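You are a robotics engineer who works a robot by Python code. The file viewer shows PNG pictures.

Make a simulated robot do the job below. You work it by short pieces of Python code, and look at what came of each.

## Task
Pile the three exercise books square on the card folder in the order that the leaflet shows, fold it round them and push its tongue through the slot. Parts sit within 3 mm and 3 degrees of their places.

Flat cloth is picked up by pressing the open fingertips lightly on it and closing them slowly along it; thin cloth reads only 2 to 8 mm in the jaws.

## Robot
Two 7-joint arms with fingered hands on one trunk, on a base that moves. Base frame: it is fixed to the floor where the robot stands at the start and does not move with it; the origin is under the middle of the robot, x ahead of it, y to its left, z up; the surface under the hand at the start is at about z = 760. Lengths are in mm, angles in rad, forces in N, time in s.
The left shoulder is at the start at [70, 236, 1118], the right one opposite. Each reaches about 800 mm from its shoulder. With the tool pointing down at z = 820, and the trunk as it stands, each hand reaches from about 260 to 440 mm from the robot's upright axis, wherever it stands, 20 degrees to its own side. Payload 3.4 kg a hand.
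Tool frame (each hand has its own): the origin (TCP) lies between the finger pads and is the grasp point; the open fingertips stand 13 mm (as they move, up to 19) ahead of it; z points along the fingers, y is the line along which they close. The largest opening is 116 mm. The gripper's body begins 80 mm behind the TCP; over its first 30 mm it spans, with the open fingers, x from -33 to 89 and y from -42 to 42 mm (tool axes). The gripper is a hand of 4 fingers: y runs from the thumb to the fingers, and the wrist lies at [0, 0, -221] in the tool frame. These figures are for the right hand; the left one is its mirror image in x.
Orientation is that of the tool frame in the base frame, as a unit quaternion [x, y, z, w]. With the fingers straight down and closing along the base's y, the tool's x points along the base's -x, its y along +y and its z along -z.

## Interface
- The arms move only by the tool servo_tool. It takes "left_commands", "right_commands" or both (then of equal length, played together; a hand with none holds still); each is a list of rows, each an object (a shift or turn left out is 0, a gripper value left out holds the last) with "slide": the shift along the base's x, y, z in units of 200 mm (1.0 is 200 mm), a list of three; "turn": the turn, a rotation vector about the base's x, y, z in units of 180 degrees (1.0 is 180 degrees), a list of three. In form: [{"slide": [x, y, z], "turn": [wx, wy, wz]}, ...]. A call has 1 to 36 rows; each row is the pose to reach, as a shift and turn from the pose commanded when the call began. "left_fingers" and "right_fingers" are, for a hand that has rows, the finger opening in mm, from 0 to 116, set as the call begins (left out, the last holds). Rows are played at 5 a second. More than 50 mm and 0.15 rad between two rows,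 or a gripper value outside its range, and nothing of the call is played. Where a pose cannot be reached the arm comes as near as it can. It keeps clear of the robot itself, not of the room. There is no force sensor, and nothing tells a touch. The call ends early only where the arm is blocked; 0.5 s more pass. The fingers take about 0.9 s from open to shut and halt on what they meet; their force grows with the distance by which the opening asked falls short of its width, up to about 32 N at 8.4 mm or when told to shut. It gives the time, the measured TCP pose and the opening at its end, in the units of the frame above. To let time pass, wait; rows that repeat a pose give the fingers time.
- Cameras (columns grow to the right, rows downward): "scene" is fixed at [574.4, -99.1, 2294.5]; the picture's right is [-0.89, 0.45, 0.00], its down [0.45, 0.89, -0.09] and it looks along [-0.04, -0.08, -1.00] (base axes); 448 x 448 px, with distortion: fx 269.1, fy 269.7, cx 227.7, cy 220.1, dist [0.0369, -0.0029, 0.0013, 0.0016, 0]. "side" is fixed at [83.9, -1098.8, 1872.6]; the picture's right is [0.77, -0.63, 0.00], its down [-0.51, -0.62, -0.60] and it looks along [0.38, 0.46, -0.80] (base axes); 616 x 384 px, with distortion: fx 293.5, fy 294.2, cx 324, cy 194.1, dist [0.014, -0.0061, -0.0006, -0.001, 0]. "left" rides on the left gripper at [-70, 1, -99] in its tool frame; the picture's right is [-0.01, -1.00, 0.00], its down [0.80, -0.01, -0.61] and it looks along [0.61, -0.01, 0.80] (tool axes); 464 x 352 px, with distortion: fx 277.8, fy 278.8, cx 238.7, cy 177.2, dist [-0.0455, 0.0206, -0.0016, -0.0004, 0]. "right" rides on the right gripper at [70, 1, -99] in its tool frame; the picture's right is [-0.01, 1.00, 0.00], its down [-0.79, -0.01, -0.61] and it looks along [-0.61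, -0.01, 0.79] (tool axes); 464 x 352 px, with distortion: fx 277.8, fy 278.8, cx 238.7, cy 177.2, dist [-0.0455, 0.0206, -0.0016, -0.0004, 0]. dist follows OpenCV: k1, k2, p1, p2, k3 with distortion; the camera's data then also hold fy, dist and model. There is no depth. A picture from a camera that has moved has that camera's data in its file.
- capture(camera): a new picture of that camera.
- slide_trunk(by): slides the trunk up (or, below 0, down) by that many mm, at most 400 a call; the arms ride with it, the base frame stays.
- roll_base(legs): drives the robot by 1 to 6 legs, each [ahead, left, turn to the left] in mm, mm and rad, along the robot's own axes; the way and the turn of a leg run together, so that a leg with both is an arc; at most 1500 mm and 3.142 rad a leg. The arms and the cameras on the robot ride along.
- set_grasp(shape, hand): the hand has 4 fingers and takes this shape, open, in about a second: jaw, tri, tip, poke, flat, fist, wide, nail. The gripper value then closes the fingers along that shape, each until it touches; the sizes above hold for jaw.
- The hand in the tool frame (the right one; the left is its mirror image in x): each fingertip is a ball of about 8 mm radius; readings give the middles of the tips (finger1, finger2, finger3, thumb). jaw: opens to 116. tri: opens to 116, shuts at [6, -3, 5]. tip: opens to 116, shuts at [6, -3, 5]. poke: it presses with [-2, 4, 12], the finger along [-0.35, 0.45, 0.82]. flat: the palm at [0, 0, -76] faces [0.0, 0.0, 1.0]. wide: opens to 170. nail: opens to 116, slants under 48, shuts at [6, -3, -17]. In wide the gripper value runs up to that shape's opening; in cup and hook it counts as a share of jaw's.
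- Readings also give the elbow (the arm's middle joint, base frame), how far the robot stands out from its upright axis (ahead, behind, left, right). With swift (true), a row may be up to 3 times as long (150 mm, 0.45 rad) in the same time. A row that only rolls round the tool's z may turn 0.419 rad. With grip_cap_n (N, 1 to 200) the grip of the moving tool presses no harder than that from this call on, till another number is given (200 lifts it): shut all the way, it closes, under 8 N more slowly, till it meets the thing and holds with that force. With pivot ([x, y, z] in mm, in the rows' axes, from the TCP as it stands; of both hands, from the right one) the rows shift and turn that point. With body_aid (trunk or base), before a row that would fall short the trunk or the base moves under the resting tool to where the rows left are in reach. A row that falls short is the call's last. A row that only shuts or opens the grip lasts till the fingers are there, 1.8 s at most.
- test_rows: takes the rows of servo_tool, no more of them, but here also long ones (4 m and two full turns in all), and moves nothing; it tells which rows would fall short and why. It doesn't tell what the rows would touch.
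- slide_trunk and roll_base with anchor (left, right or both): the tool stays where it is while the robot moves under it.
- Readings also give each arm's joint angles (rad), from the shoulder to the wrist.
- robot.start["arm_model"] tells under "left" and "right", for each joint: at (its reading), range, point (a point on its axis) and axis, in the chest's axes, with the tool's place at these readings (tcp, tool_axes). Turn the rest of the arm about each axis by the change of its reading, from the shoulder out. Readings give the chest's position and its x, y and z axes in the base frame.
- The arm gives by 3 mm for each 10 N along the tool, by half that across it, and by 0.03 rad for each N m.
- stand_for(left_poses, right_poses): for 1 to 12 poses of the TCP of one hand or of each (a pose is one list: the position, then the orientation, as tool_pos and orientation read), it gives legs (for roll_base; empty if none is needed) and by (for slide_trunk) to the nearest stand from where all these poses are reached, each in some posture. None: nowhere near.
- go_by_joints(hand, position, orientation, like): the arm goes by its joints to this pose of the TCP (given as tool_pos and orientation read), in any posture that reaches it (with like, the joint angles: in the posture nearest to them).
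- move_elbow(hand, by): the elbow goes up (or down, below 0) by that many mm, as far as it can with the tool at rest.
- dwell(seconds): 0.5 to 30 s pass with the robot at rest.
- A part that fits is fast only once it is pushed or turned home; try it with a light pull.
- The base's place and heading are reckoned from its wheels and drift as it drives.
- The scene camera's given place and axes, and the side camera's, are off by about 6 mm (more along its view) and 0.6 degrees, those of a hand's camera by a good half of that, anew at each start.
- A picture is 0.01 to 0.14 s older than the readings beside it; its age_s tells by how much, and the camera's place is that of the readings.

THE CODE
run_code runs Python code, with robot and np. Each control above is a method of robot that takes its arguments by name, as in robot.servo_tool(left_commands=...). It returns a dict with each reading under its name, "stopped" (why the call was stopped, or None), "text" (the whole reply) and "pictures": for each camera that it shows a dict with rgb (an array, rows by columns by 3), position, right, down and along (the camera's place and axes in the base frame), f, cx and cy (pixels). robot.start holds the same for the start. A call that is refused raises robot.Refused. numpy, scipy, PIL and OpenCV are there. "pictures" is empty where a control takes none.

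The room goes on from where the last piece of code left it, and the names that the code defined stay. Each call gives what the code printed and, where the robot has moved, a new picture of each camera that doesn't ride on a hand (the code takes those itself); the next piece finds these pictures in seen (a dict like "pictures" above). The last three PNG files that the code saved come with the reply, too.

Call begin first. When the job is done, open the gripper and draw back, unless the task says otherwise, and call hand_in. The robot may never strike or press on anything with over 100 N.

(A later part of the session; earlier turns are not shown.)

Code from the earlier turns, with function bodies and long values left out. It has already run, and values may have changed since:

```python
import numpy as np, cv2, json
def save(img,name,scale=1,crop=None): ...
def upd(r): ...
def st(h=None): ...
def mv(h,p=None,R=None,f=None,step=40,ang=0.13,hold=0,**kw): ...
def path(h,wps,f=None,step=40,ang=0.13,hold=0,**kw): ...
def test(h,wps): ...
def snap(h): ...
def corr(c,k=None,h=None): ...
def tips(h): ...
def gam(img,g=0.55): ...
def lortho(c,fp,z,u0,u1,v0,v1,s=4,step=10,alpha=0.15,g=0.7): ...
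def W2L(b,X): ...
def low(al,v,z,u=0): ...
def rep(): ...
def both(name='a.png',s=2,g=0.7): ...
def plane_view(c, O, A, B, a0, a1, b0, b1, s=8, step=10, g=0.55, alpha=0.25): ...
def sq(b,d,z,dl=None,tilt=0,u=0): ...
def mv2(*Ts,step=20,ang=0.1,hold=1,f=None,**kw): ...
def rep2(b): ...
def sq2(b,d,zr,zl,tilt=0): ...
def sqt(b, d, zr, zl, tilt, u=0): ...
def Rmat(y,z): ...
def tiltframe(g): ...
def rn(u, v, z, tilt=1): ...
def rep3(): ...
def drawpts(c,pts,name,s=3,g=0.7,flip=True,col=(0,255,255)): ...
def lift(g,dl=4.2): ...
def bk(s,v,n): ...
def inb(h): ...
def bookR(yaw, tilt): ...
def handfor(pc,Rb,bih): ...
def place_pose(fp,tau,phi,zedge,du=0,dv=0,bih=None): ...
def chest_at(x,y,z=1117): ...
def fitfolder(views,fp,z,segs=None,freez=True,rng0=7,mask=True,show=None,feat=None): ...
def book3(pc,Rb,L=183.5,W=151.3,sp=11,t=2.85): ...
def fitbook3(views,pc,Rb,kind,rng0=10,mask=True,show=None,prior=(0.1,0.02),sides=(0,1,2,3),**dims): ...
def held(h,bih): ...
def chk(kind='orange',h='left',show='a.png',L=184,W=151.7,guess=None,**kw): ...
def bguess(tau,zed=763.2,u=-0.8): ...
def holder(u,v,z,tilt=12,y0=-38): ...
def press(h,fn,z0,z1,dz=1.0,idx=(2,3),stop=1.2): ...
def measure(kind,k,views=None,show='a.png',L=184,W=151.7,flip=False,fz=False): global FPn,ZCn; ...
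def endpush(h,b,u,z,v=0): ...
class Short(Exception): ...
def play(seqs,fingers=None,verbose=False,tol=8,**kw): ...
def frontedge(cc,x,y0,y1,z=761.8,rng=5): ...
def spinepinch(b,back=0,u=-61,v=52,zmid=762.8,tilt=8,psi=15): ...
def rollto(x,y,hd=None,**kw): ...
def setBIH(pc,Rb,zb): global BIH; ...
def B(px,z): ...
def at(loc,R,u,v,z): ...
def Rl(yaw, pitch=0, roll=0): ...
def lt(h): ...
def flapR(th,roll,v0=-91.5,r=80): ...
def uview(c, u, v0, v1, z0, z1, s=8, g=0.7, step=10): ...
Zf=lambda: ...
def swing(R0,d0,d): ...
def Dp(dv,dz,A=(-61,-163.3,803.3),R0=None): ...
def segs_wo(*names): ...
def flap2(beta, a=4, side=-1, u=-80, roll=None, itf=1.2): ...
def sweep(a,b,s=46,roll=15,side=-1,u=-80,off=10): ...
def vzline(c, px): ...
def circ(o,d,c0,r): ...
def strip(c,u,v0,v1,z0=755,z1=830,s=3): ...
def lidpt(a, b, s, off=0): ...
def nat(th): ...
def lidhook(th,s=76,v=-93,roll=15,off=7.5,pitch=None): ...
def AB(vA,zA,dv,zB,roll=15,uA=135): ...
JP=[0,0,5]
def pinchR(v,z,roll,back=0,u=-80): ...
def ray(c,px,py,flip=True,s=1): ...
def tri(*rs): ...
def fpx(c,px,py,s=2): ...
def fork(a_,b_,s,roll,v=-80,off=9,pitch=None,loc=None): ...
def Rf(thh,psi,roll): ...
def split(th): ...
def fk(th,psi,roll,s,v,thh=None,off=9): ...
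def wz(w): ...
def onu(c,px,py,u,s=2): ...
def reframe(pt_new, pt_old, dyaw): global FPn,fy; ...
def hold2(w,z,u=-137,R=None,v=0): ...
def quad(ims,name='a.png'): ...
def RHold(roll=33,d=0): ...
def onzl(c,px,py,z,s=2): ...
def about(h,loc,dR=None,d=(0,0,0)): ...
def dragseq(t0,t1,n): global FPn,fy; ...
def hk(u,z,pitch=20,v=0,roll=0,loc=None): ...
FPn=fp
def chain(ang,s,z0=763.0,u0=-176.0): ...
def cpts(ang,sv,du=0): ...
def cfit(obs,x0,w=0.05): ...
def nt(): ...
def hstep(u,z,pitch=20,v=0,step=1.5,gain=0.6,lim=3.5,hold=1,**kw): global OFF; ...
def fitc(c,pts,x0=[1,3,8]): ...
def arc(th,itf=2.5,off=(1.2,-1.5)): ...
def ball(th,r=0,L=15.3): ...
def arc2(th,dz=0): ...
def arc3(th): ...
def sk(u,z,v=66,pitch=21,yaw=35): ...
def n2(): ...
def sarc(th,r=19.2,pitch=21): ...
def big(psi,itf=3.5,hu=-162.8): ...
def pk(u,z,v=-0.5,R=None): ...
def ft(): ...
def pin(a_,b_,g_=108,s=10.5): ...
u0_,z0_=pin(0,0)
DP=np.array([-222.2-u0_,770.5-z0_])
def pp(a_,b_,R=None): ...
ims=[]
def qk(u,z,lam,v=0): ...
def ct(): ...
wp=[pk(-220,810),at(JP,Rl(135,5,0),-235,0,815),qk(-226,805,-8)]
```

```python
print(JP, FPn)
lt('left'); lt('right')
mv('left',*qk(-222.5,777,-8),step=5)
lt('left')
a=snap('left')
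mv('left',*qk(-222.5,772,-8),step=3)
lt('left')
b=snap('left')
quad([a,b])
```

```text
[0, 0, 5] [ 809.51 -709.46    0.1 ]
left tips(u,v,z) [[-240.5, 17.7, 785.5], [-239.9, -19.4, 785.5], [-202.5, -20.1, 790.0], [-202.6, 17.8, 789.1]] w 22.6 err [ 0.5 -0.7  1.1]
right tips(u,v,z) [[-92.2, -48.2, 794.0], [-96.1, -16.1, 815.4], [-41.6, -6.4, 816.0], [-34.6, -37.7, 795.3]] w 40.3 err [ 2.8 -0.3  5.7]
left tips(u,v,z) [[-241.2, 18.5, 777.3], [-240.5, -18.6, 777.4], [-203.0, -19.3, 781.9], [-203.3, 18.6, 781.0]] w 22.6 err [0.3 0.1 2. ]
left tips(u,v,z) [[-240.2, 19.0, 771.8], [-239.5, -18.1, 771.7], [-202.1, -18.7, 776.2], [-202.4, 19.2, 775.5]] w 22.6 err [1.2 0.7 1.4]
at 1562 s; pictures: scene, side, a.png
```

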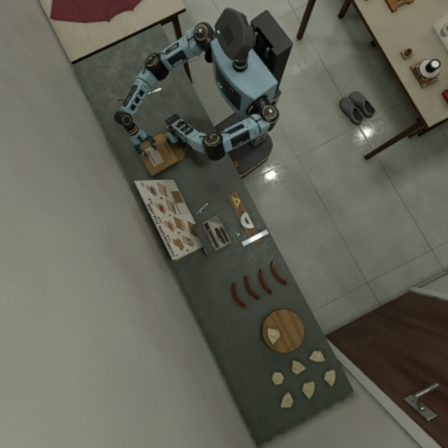

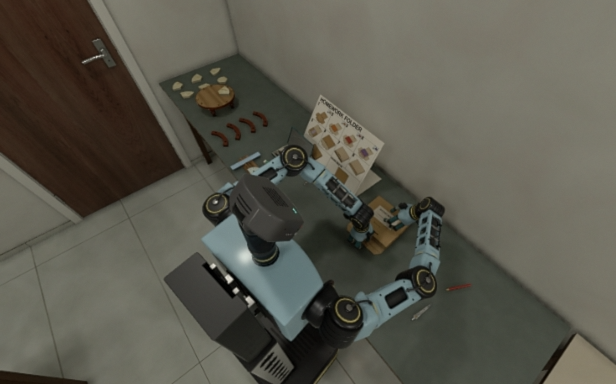

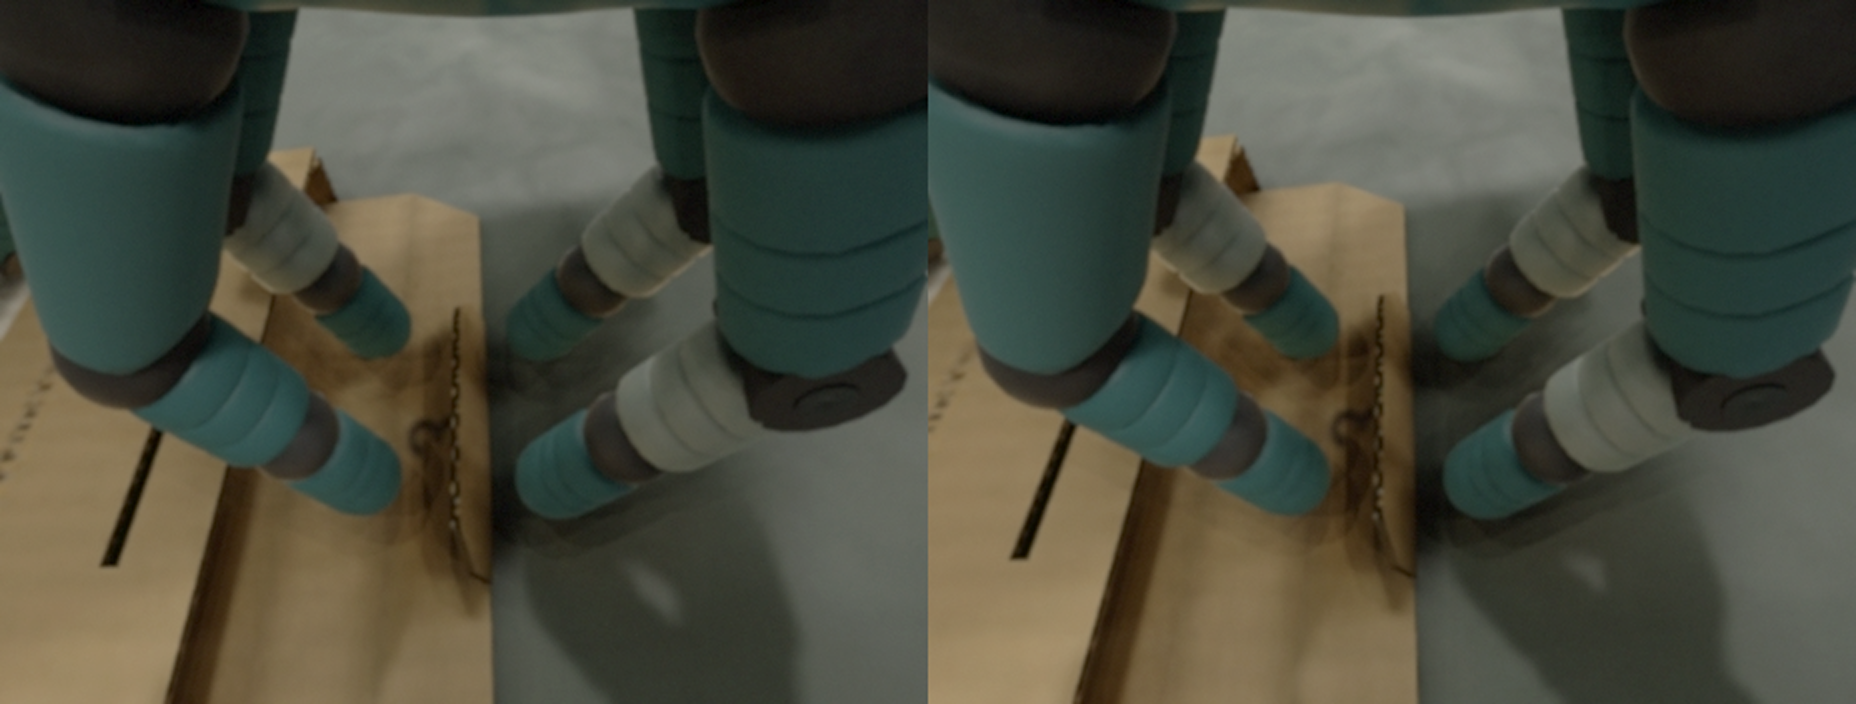

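```python
mv('left',*qk(-223.5,770.5,-8),step=3)
lt('left')
mv('left',None,None,f=8,hold=4,grip_cap_n=4); lt('left')
a=snap('left')
mv('left',None,None,f=0,hold=6,grip_cap_n=6); lt('left')
b=snap('left')
quad([a,b]); lt('right')
```

```text
left tips(u,v,z) [[-242.0, 18.9, 769.8], [-241.3, -18.2, 769.7], [-203.9, -18.9, 774.2], [-204.2, 19.0, 773.5]] w 22.6 err [0.4 0.5 0.9]
left tips(u,v,z) [[-235.6, 18.9, 770.3], [-233.8, -18.9, 770.7], [-211.3, -19.6, 774.0], [-212.0, 19.1, 773.3]] w 8.3 err [0.2 0.6 0.9]
left tips(u,v,z) [[-233.0, 20.0, 771.2], [-232.2, -17.8, 770.9], [-218.5, -18.0, 773.9], [-218.7, 19.0, 775.0]] w 0.2 err [-1.6  0.6  1.8]
right tips(u,v,z) [[-92.3, -47.9, 792.9], [-97.8, -16.5, 814.0], [-43.2, -6.8, 814.5], [-37.4, -37.9, 792.8]] w 39.7 err [ 1.1 -0.9  4.3]
at 1566 s; pictures: scene, side, a.png
```

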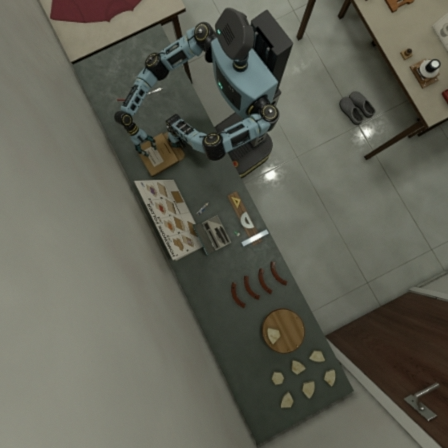

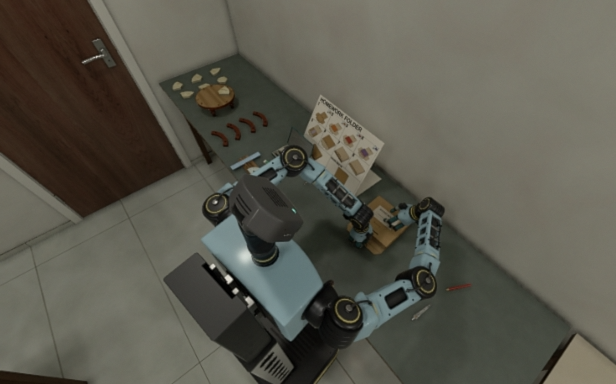

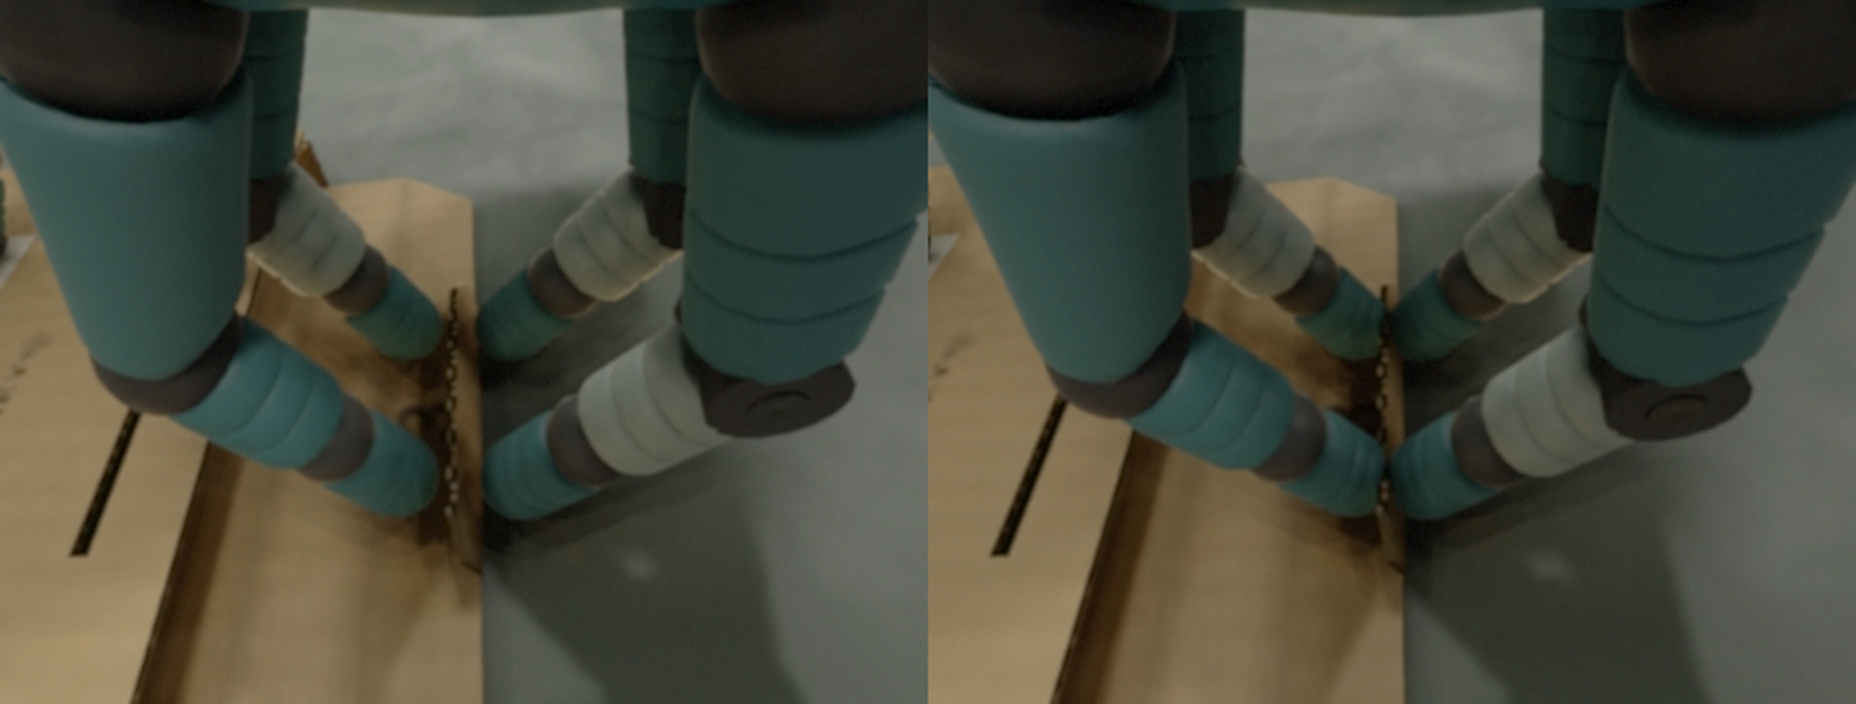

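```python
mv('left',None,None,f=0,hold=2,grip_cap_n=10); lt('left')
ims=[]
for (u,z,l) in [(-221.5,778,-3),(-217.5,787,5)]:
    mv('left',*qk(u,z,l),step=3,ang=0.04,tol=14); lt('left'); ims.append(snap('left'))
quad(ims); lt('right')
```

```text
left tips(u,v,z) [[-232.7, 19.7, 773.0], [-232.2, -17.5, 773.2], [-219.6, -18.2, 774.0], [-219.8, 18.0, 773.7]] w 0.2 err [-1.8  0.6  1.8]
left tips(u,v,z) [[-229.9, 19.7, 779.2], [-229.4, -17.5, 779.5], [-216.8, -18.2, 779.3], [-217.0, 18.0, 778.8]] w 0.2 err [-1.2  0.6  0. ]
left tips(u,v,z) [[-225.0, 19.0, 790.3], [-224.6, -18.2, 790.8], [-211.3, -19.1, 788.8], [-212.2, 17.2, 788.2]] w 0.1 err [-0.4 -0.   1.2]
right tips(u,v,z) [[-91.8, -48.0, 792.8], [-97.3, -16.5, 813.9], [-42.7, -6.9, 814.4], [-37.0, -37.5, 793.0]] w 39.8 err [ 1.6 -0.9  4.2]
at 1569 s; pictures: scene, side, a.png
```

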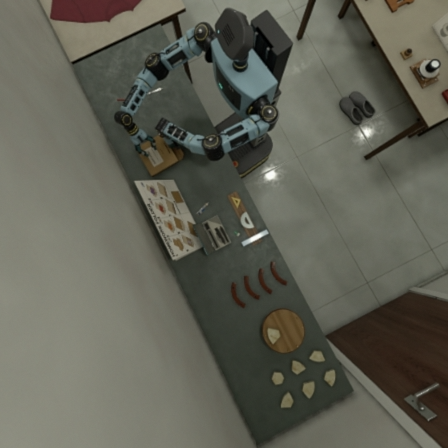

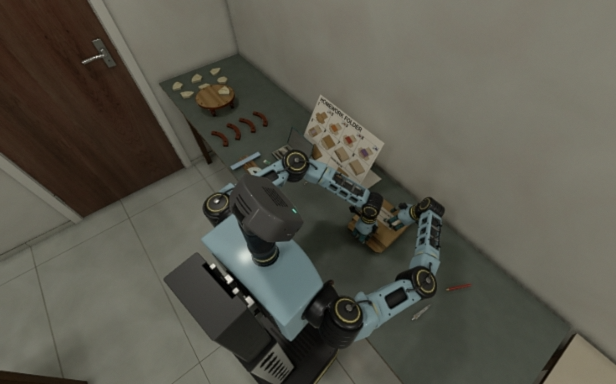

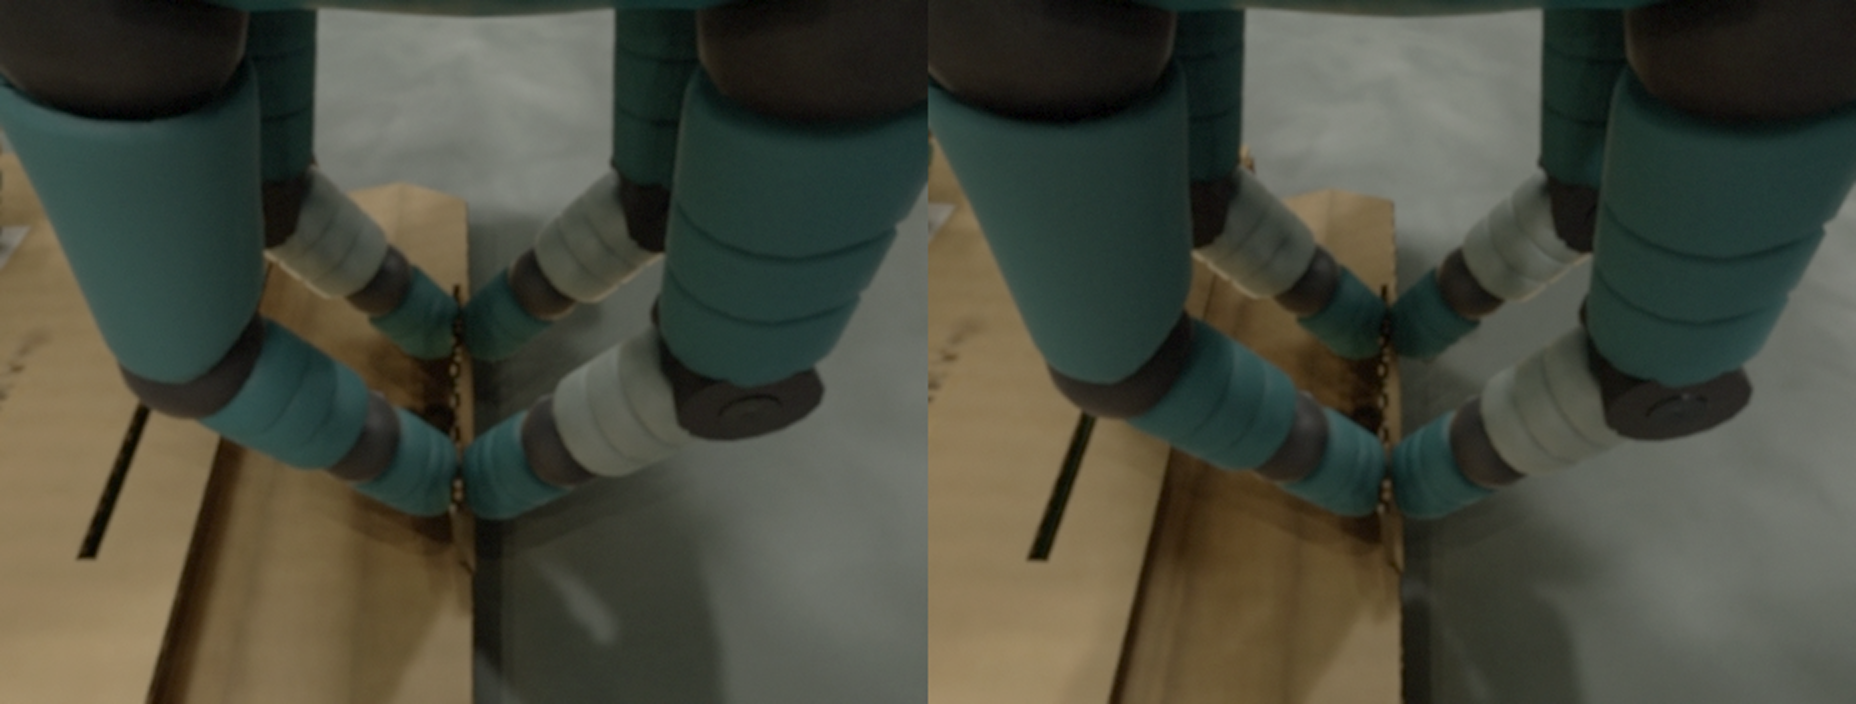

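```python
ims=[]
for (u,z,l) in [(-212.5,795,10),(-206,802,15)]:
    mv('left',*qk(u,z,l),step=3,ang=0.04,tol=14); lt('left'); ims.append(snap('left'))
ims.append(snap('right'))
quad(ims); lt('right'); st()
```

```text
left tips(u,v,z) [[-218.6, 20.5, 798.6], [-218.0, -16.6, 798.9], [-204.9, -17.5, 795.8], [-206.1, 18.8, 795.4]] w 0.0 err [0.7 1.7 0.9]
left tips(u,v,z) [[-213.2, 19.7, 806.6], [-212.6, -17.5, 806.9], [-199.9, -18.3, 802.6], [-201.0, 18.0, 802.2]] w 0.0 err [-0.6  0.7  1.3]
right tips(u,v,z) [[-91.5, -47.9, 794.0], [-97.0, -16.4, 813.7], [-42.4, -6.9, 814.2], [-36.6, -37.3, 793.0]] w 40.2 err [ 1.9 -0.8  4. ]
left [ 605.1 -728.3  808.1] x [ 0.1 -1.   0. ] y [-0.96 -0.09  0.26] z [-0.26 -0.03 -0.96] w 0.0 q [ 1.54 -0.12 -1.9   0.93  1.96 -1.46 -2.25] el [ 445.2 -525.3 1097.3]
right [ 746.2 -745.6  807.5] x [ 0.22 -0.81 -0.55] y [-0.96 -0.26 -0.  ] z [-0.14  0.53 -0.84] w 40.2 q [ 1.15  0.41 -1.14  0.91  1.67 -1.34 -2.87] el [  514.9 -1015.3  1020.2]
t 1571.9 base [142.4, -758.6, 0.19] chest [147.4, -759.6, 1116.2] out [658.0, 263.0, 294.0, 395.0]
at 1572 s; pictures: scene, side, a.png
```

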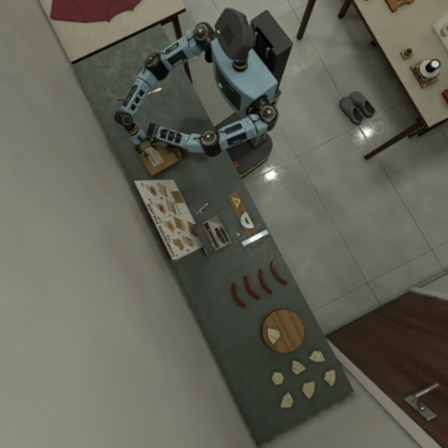

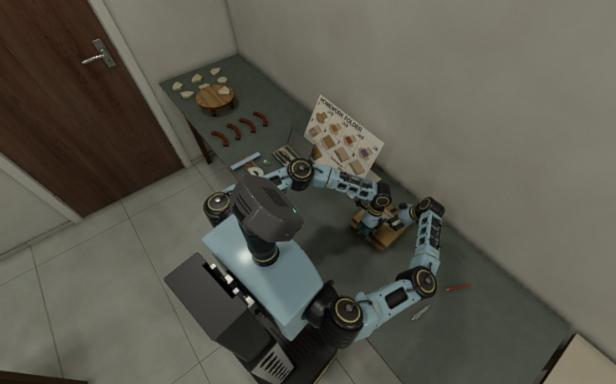

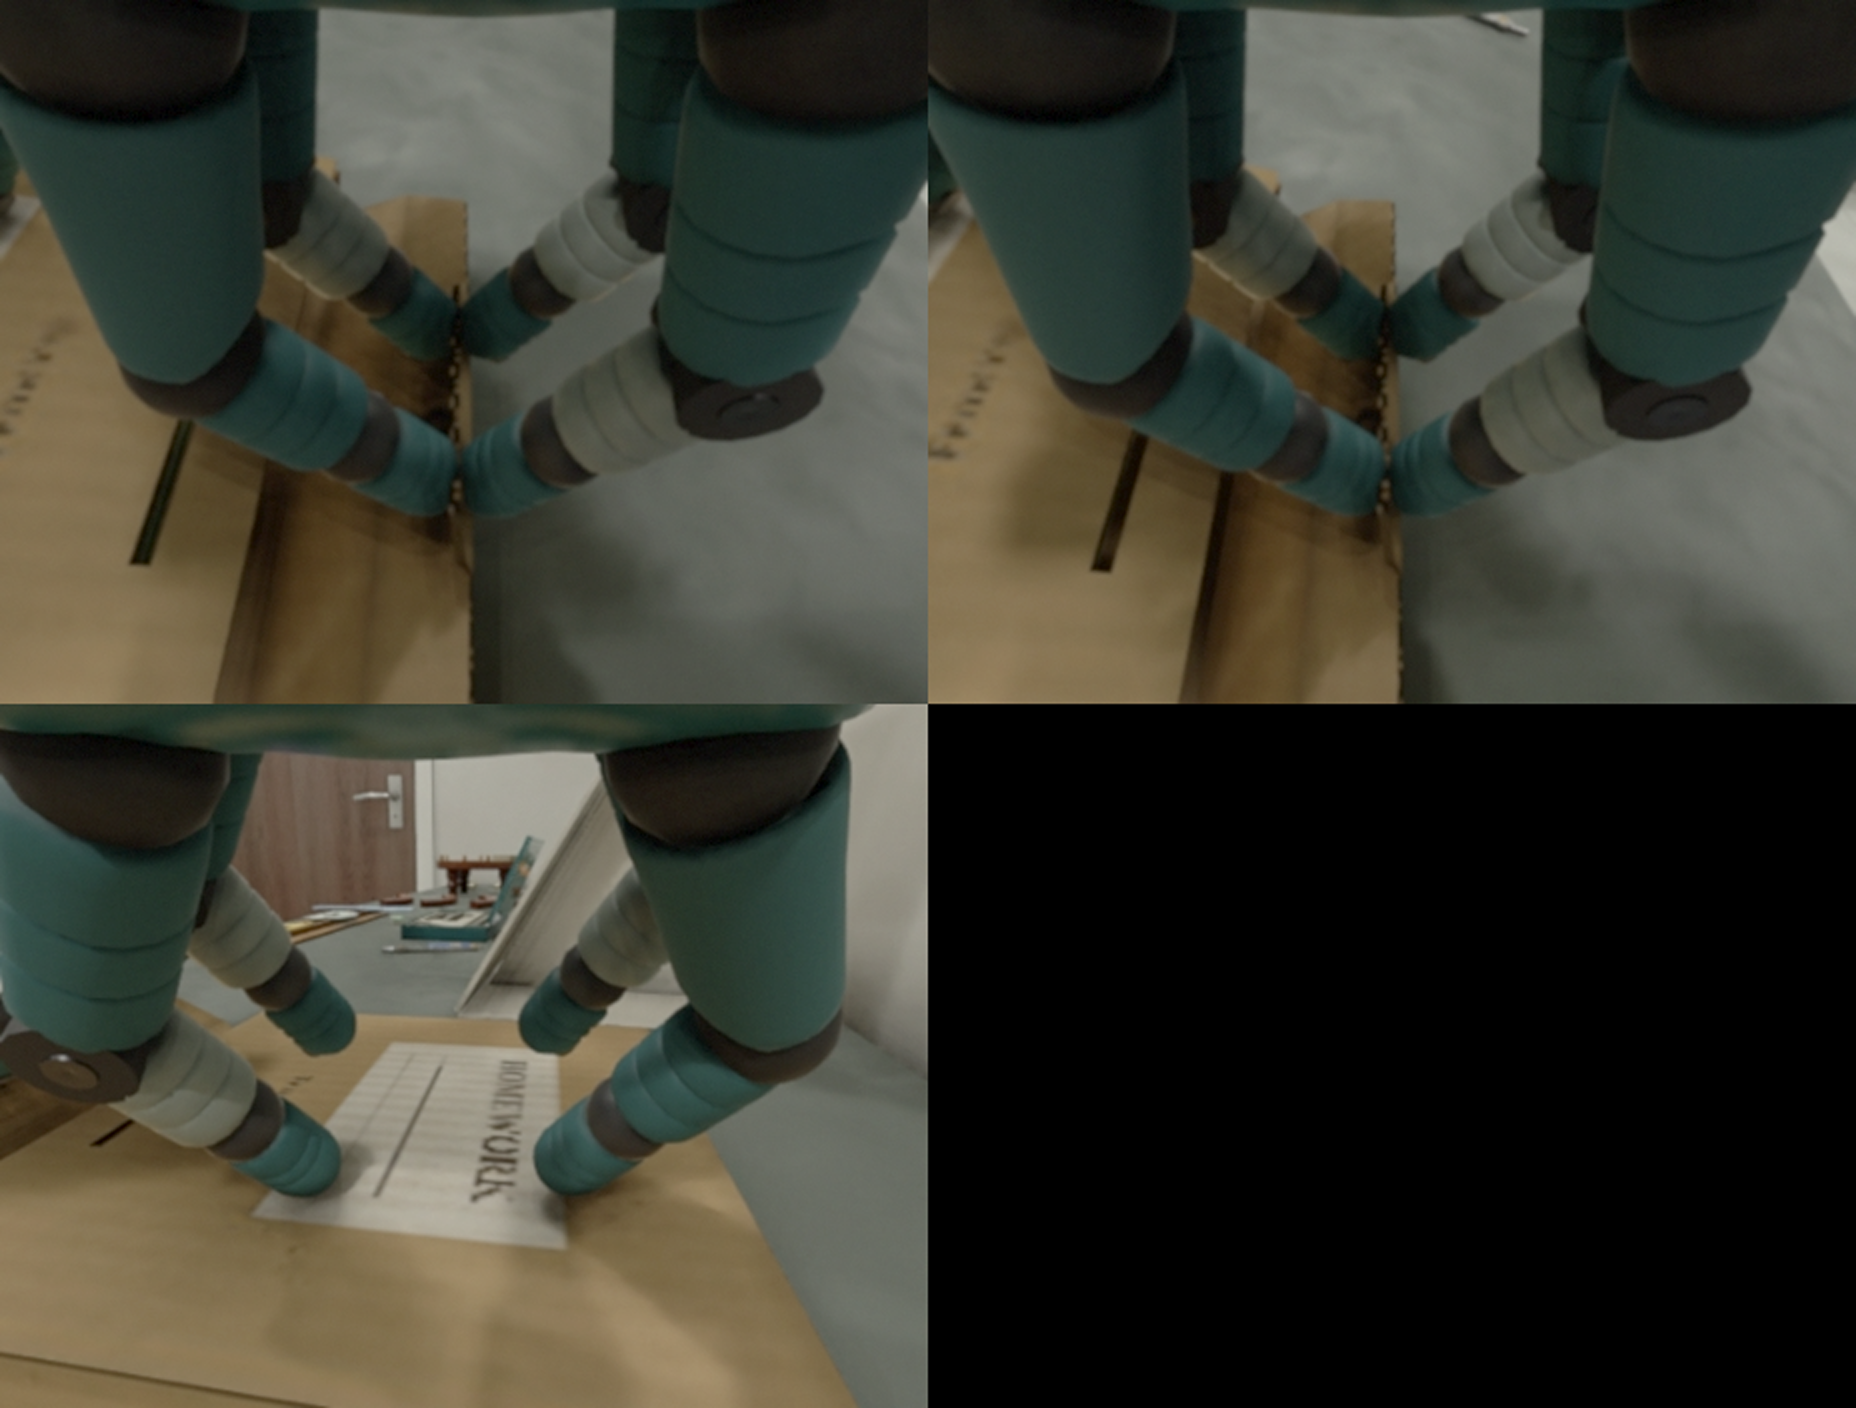

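```python
c=ims[1]
save(gam(c['rgb'][::-1,::-1][60:352,100:330],0.6),'a.png',4)
print(fitc(c,dict(shr=(1393,203),el=(1386,512),er=(1384,287),**{'or':(1335,202)}),[35,10,70]))
```

```text
a,b,g [36.4 10.3 69.6] du,dv,yaw [2.3 0.3 0.7] rms 0.29 root [-212.5  794.8] tip [-205.4  809.2]
[36.44 10.3  69.57  2.32  0.34  0.67]
at 1572 s; pictures: a.png
```

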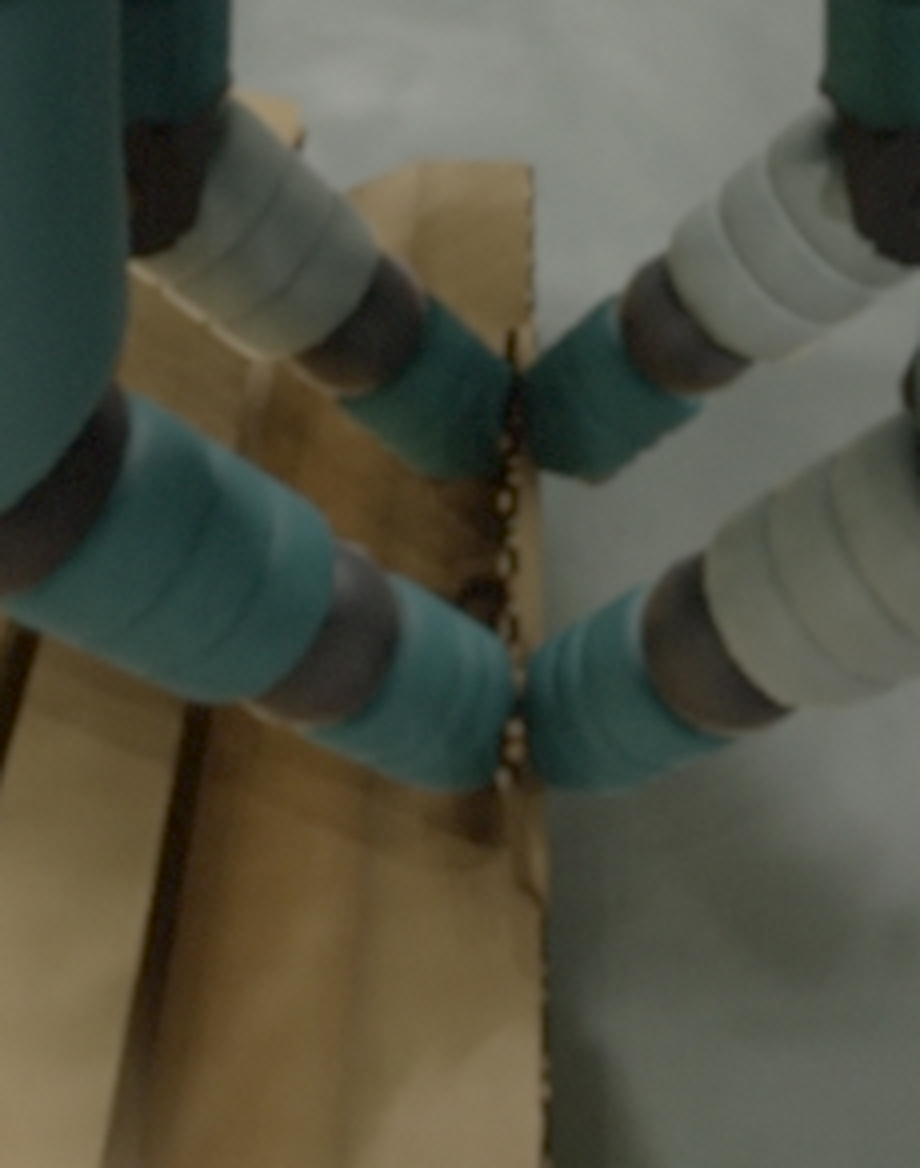

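```python
test('left',[qk(-202,805.5,19),qk(-198,808,23),qk(-196,809,27),qk(-196,809,31),qk(-196,809,35)])
print(robot.start['arm_model']['left'])
```

```text
left hand would fall short: row 3, 4, 5 (row 3: joint 2 at its end (1 is at the shoulder); short by 2.0 mm and 0.07 rad; no clear posture reaches the last pose from here; it does with the base 100.0 mm ahead and 0.0 to the left; it does with the tool turned by [0.052, -0.524, 0.0] rad about the base axes; with body_aid the robot looks for a place from which the rows are in reach)
left fingertips at the last pose, as now bent (base frame): [[607.0, -710.0, 815.0], [610.0, -747.0, 815.0], [622.0, -746.0, 807.0], [617.0, -710.0, 808.0]]
{'at': [1.75144, -0.01833, -1.31074, 1.14843, -1.50762, 1.87605, -0.36984], 'range': [[-1.15192, 2.96706], [-0.40143, 2.56563], [-2.56563, 2.56563], [0.03491, 2.51327], [-2.86234, 2.86234], [-2.00713, 2.00713], [-3.00197, 3.00197]], 'point': [[67.1, 171.2, 0.0], [67.1, 238.1, -0.2], [147.8, 236.6, 14.8], [334.2, 205.5, 56.9], [394.1, 130.1, 88.2], [465.1, -53.3, 150.9], [465.4, -53.4, 95.9]], 'axis': [[0.0, -1.0, 0.0018], [-0.1822, 0.0018, 0.9833], [-0.9831, 0.0181, -0.1822], [0.1714, -0.2588, -0.9506], [-0.3443, 0.8883, -0.3039], [0.9321, 0.3622, 0.0029], [-0.004, 0.0023, 1.0]], 'slides': [False, False, False, False, False, False, False], 'tcp': [466.0, -53.8, -70.5], 'tool_axes': [[-1.0, -0.0009, -0.004], [-0.0008, 1.0, -0.0023], [0.004, -0.0023, -1.0]]}
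at 1572 s; pictures: scene, side
```

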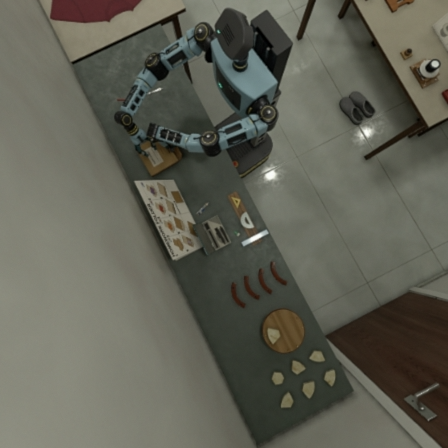

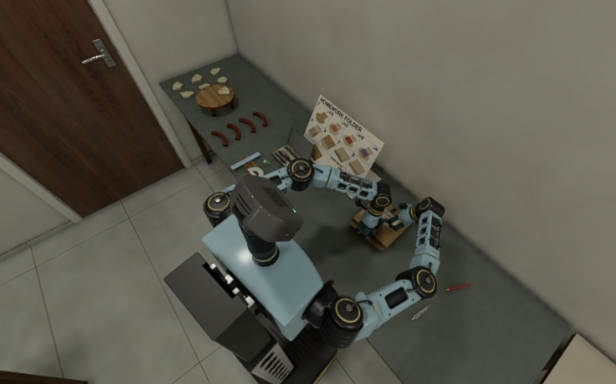

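```python
ims=[]
for (u,z,l) in [(-202,805.7,19),(-198,808.5,22)]:
    mv('left',*qk(u,z,l),step=3,ang=0.04,tol=14); lt('left'); ims.append(snap('left'))
quad(ims); lt('right'); st('left')
```

```text
left tips(u,v,z) [[-208.6, 19.0, 808.5], [-208.1, -18.2, 808.8], [-195.6, -19.1, 803.7], [-196.7, 17.2, 803.4]] w 0.0 err [-0.3 -0.  -0.9]
left tips(u,v,z) [[-204.6, 17.6, 811.5], [-204.4, -20.0, 810.7], [-192.0, -20.5, 805.9], [-192.5, 17.8, 806.2]] w 0.0 err [-0.4 -1.4 -1.1]
right tips(u,v,z) [[-91.4, -47.1, 793.7], [-97.1, -16.7, 815.0], [-42.6, -7.0, 815.5], [-36.5, -38.2, 794.2]] w 40.1 err [ 1.8 -1.   5.3]
left [ 613.9 -729.6  812. ] x [ 0.1 -1.  -0. ] y [-0.92 -0.09  0.38] z [-0.38 -0.04 -0.93] w 0.0 q [ 1.46 -0.3  -1.87  0.52  2.01 -1.64 -2.45] el [ 439.2 -569.6 1080.6]
t 1573.8 base [142.4, -758.6, 0.191] chest [147.7, -759.2, 1116.1] out [658.0, 263.0, 301.0, 395.0]
at 1574 s; pictures: scene, side, a.png
```

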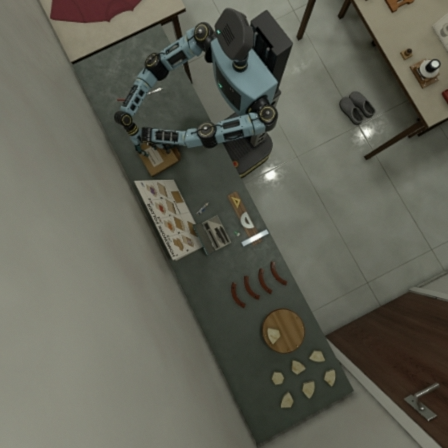

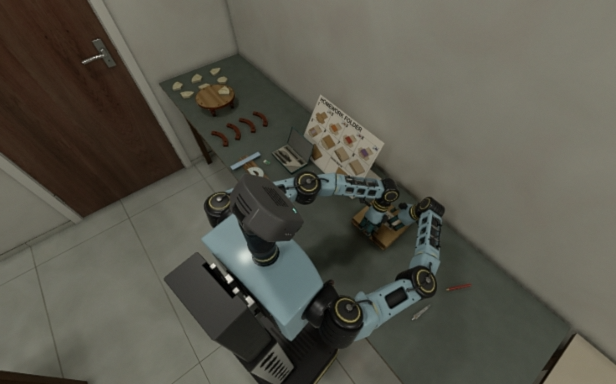

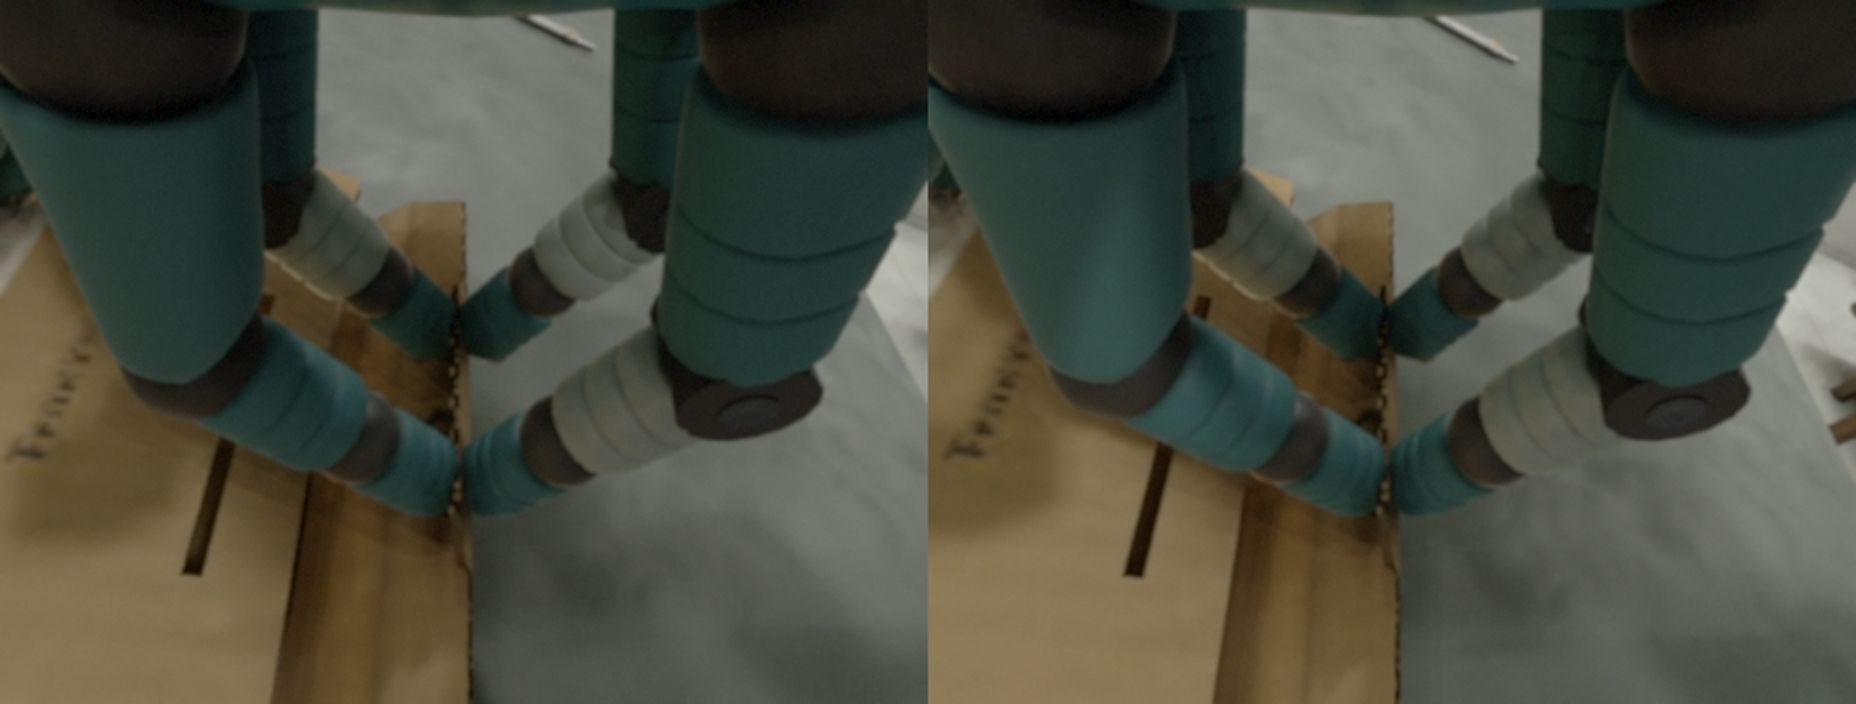

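```python
c=ims[1]
print(fitc(c,dict(shr=(1392,203),el=(1385,512),er=(1383,287),**{'or':(1340,203)}),[45,10,70]))
save(lortho(corr(c),FPn,787.5,-215,-100,-110,70,6),'a.png',1)
```

```text
a,b,g [51.8  6.4 66.6] du,dv,yaw [ 0.8 -0.4  0.6] rms 0.17 root [-204.   802.6] tip [-194.9  815.7]
[51.79  6.39 66.6   0.8  -0.37  0.62]
at 1574 s; pictures: a.png
```

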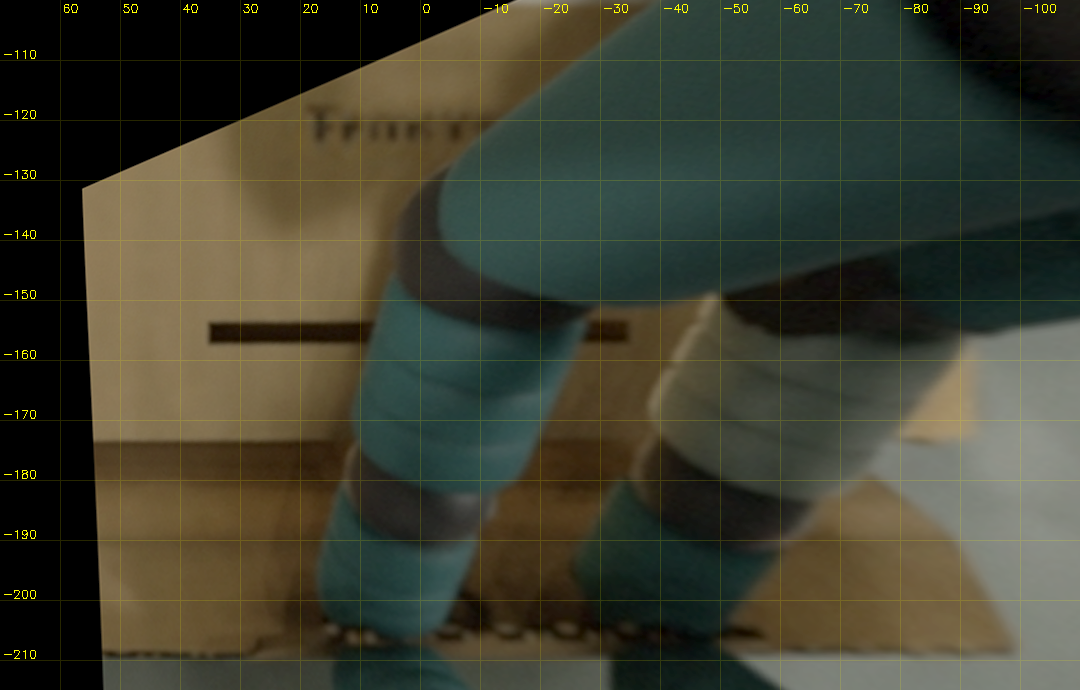

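```python
upd(robot.dwell(seconds=1.5))
ims=[]
for ang,l in [([44,4,72],20),([35,1,82],18)]:
    u,z=chain(ang,59.1); print(u,z)
    mv('left',*qk(u,z-2.5,l),step=3,ang=0.04,tol=14); lt('left')
ims.append(snap('left'))
mv('left',None,None,f=14,hold=3,grip_cap_n=10); lt('left')
ims.append(snap('left'))
quad(ims); lt('right')
```

```text
-204.59527019010704 806.9300628454522
left tips(u,v,z) [[-211.5, 18.6, 809.4], [-211.2, -19.0, 808.7], [-198.6, -19.5, 804.3], [-199.2, 18.8, 804.6]] w 0.0 err [-0.6 -0.5  1.1]
-210.6563398351014 800.4622002455792
left tips(u,v,z) [[-217.8, 19.2, 801.9], [-217.5, -18.4, 801.2], [-204.8, -18.9, 797.2], [-205.0, 18.1, 797.2]] w 0.0 err [-0.8  0.1  0.3]
left tips(u,v,z) [[-225.5, 19.6, 803.9], [-225.8, -18.1, 804.5], [-197.3, -18.6, 794.5], [-196.8, 18.4, 794.6]] w 15.7 err [-1.2  0.4  0.7]
right tips(u,v,z) [[-91.9, -48.7, 794.5], [-97.3, -16.6, 814.8], [-42.8, -6.8, 815.3], [-36.8, -39.0, 794.4]] w 40.2 err [ 1.6 -0.9  5.1]
at 1580 s; pictures: scene, side, a.png
```

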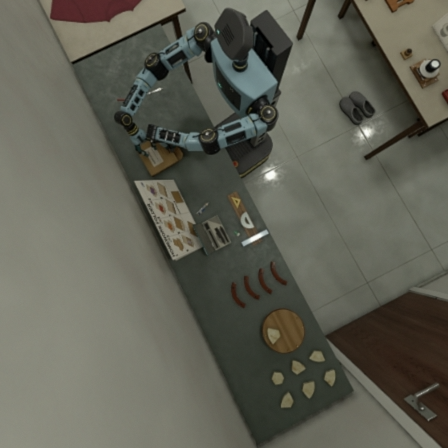

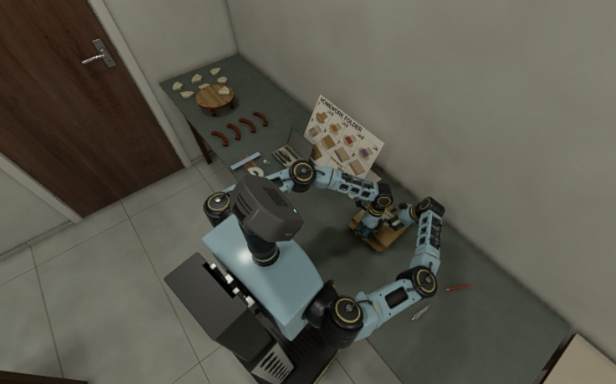

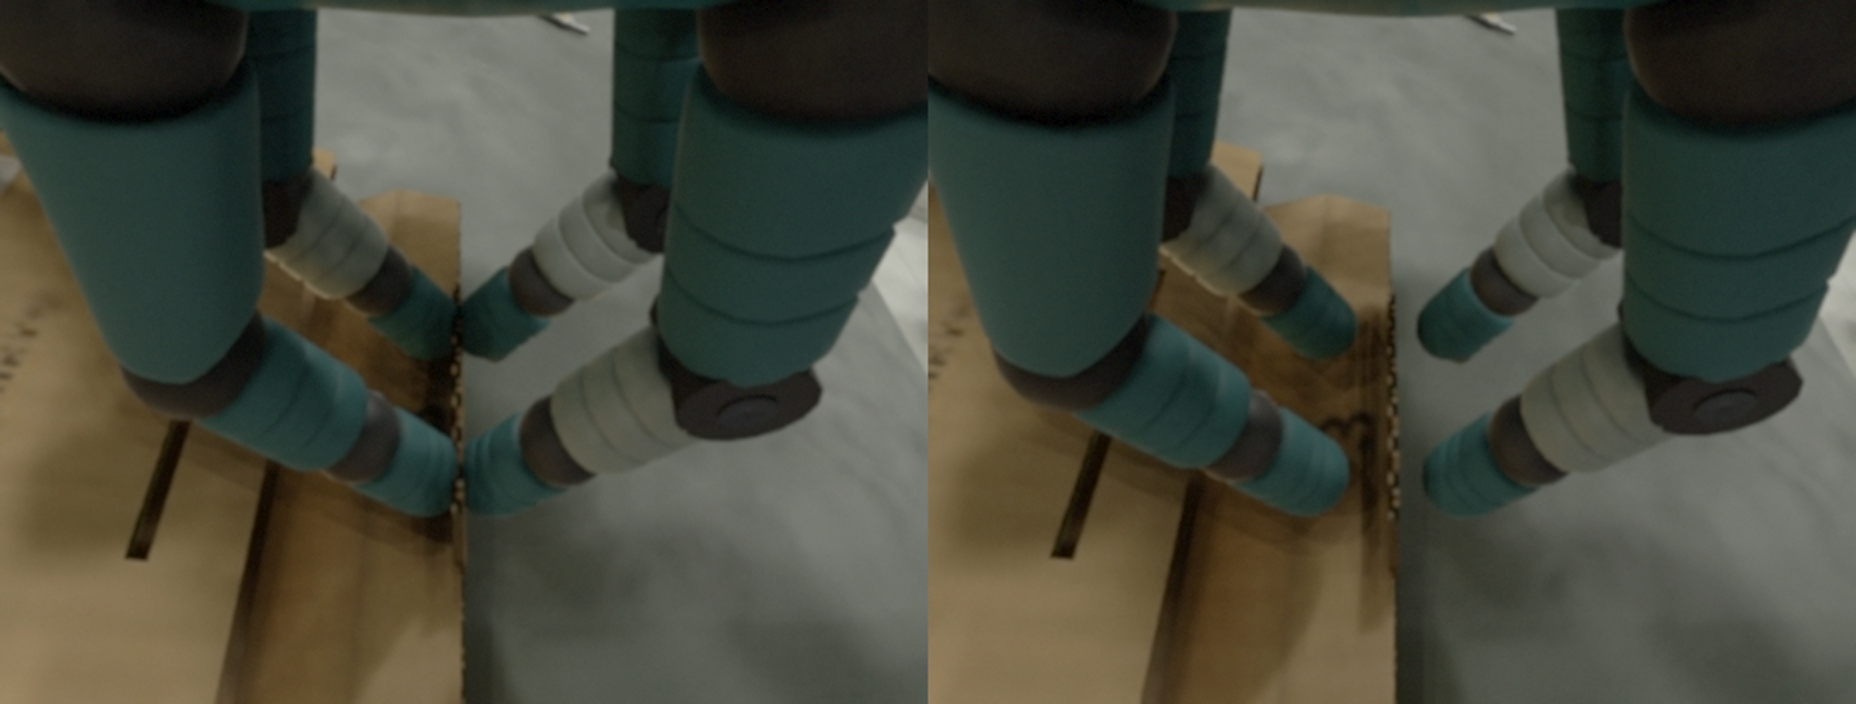

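```python
c=ims[1]
print(fitc(c,dict(shr=(1389,211),el=(1395,520),er=(1391,296),**{'or':(1331,196)}),[30,0,80]))
print(fitc(ims[0],dict(shr=(459,202),el=(458,512),er=(456,287),**{'or':(402,191)}),[30,0,80]))
mv('left',*qk(-213,822,8),step=6,ang=0.06,tol=14)
mv('left',*qk(-213,830,0,v=30),f=90,step=10,ang=0.06,tol=14,grip_cap_n=200); lt('left')
a,b=both('a.png')
```

```text
a,b,g [28.7  8.2 74.5] du,dv,yaw [-1.1  0.9  0.4] rms 0.49 root [-216.9  789. ] tip [-211.1  803.9]
[28.7   8.17 74.53 -1.06  0.89  0.36]
a,b,g [31.8  8.7 75.2] du,dv,yaw [-0.9  0.2  0.5] rms 0.52 root [-215.3  791.3] tip [-208.4  805.7]
[31.79  8.66 75.24 -0.92  0.21  0.54]
left tips(u,v,z) [[-267.2, 49.7, 831.0], [-266.6, 11.6, 831.5], [-160.6, 11.6, 831.7], [-160.6, 49.0, 831.2]] w 90.0 err [-0.8  0.8  1.4]
at 1583 s; pictures: scene, side, a.png
```

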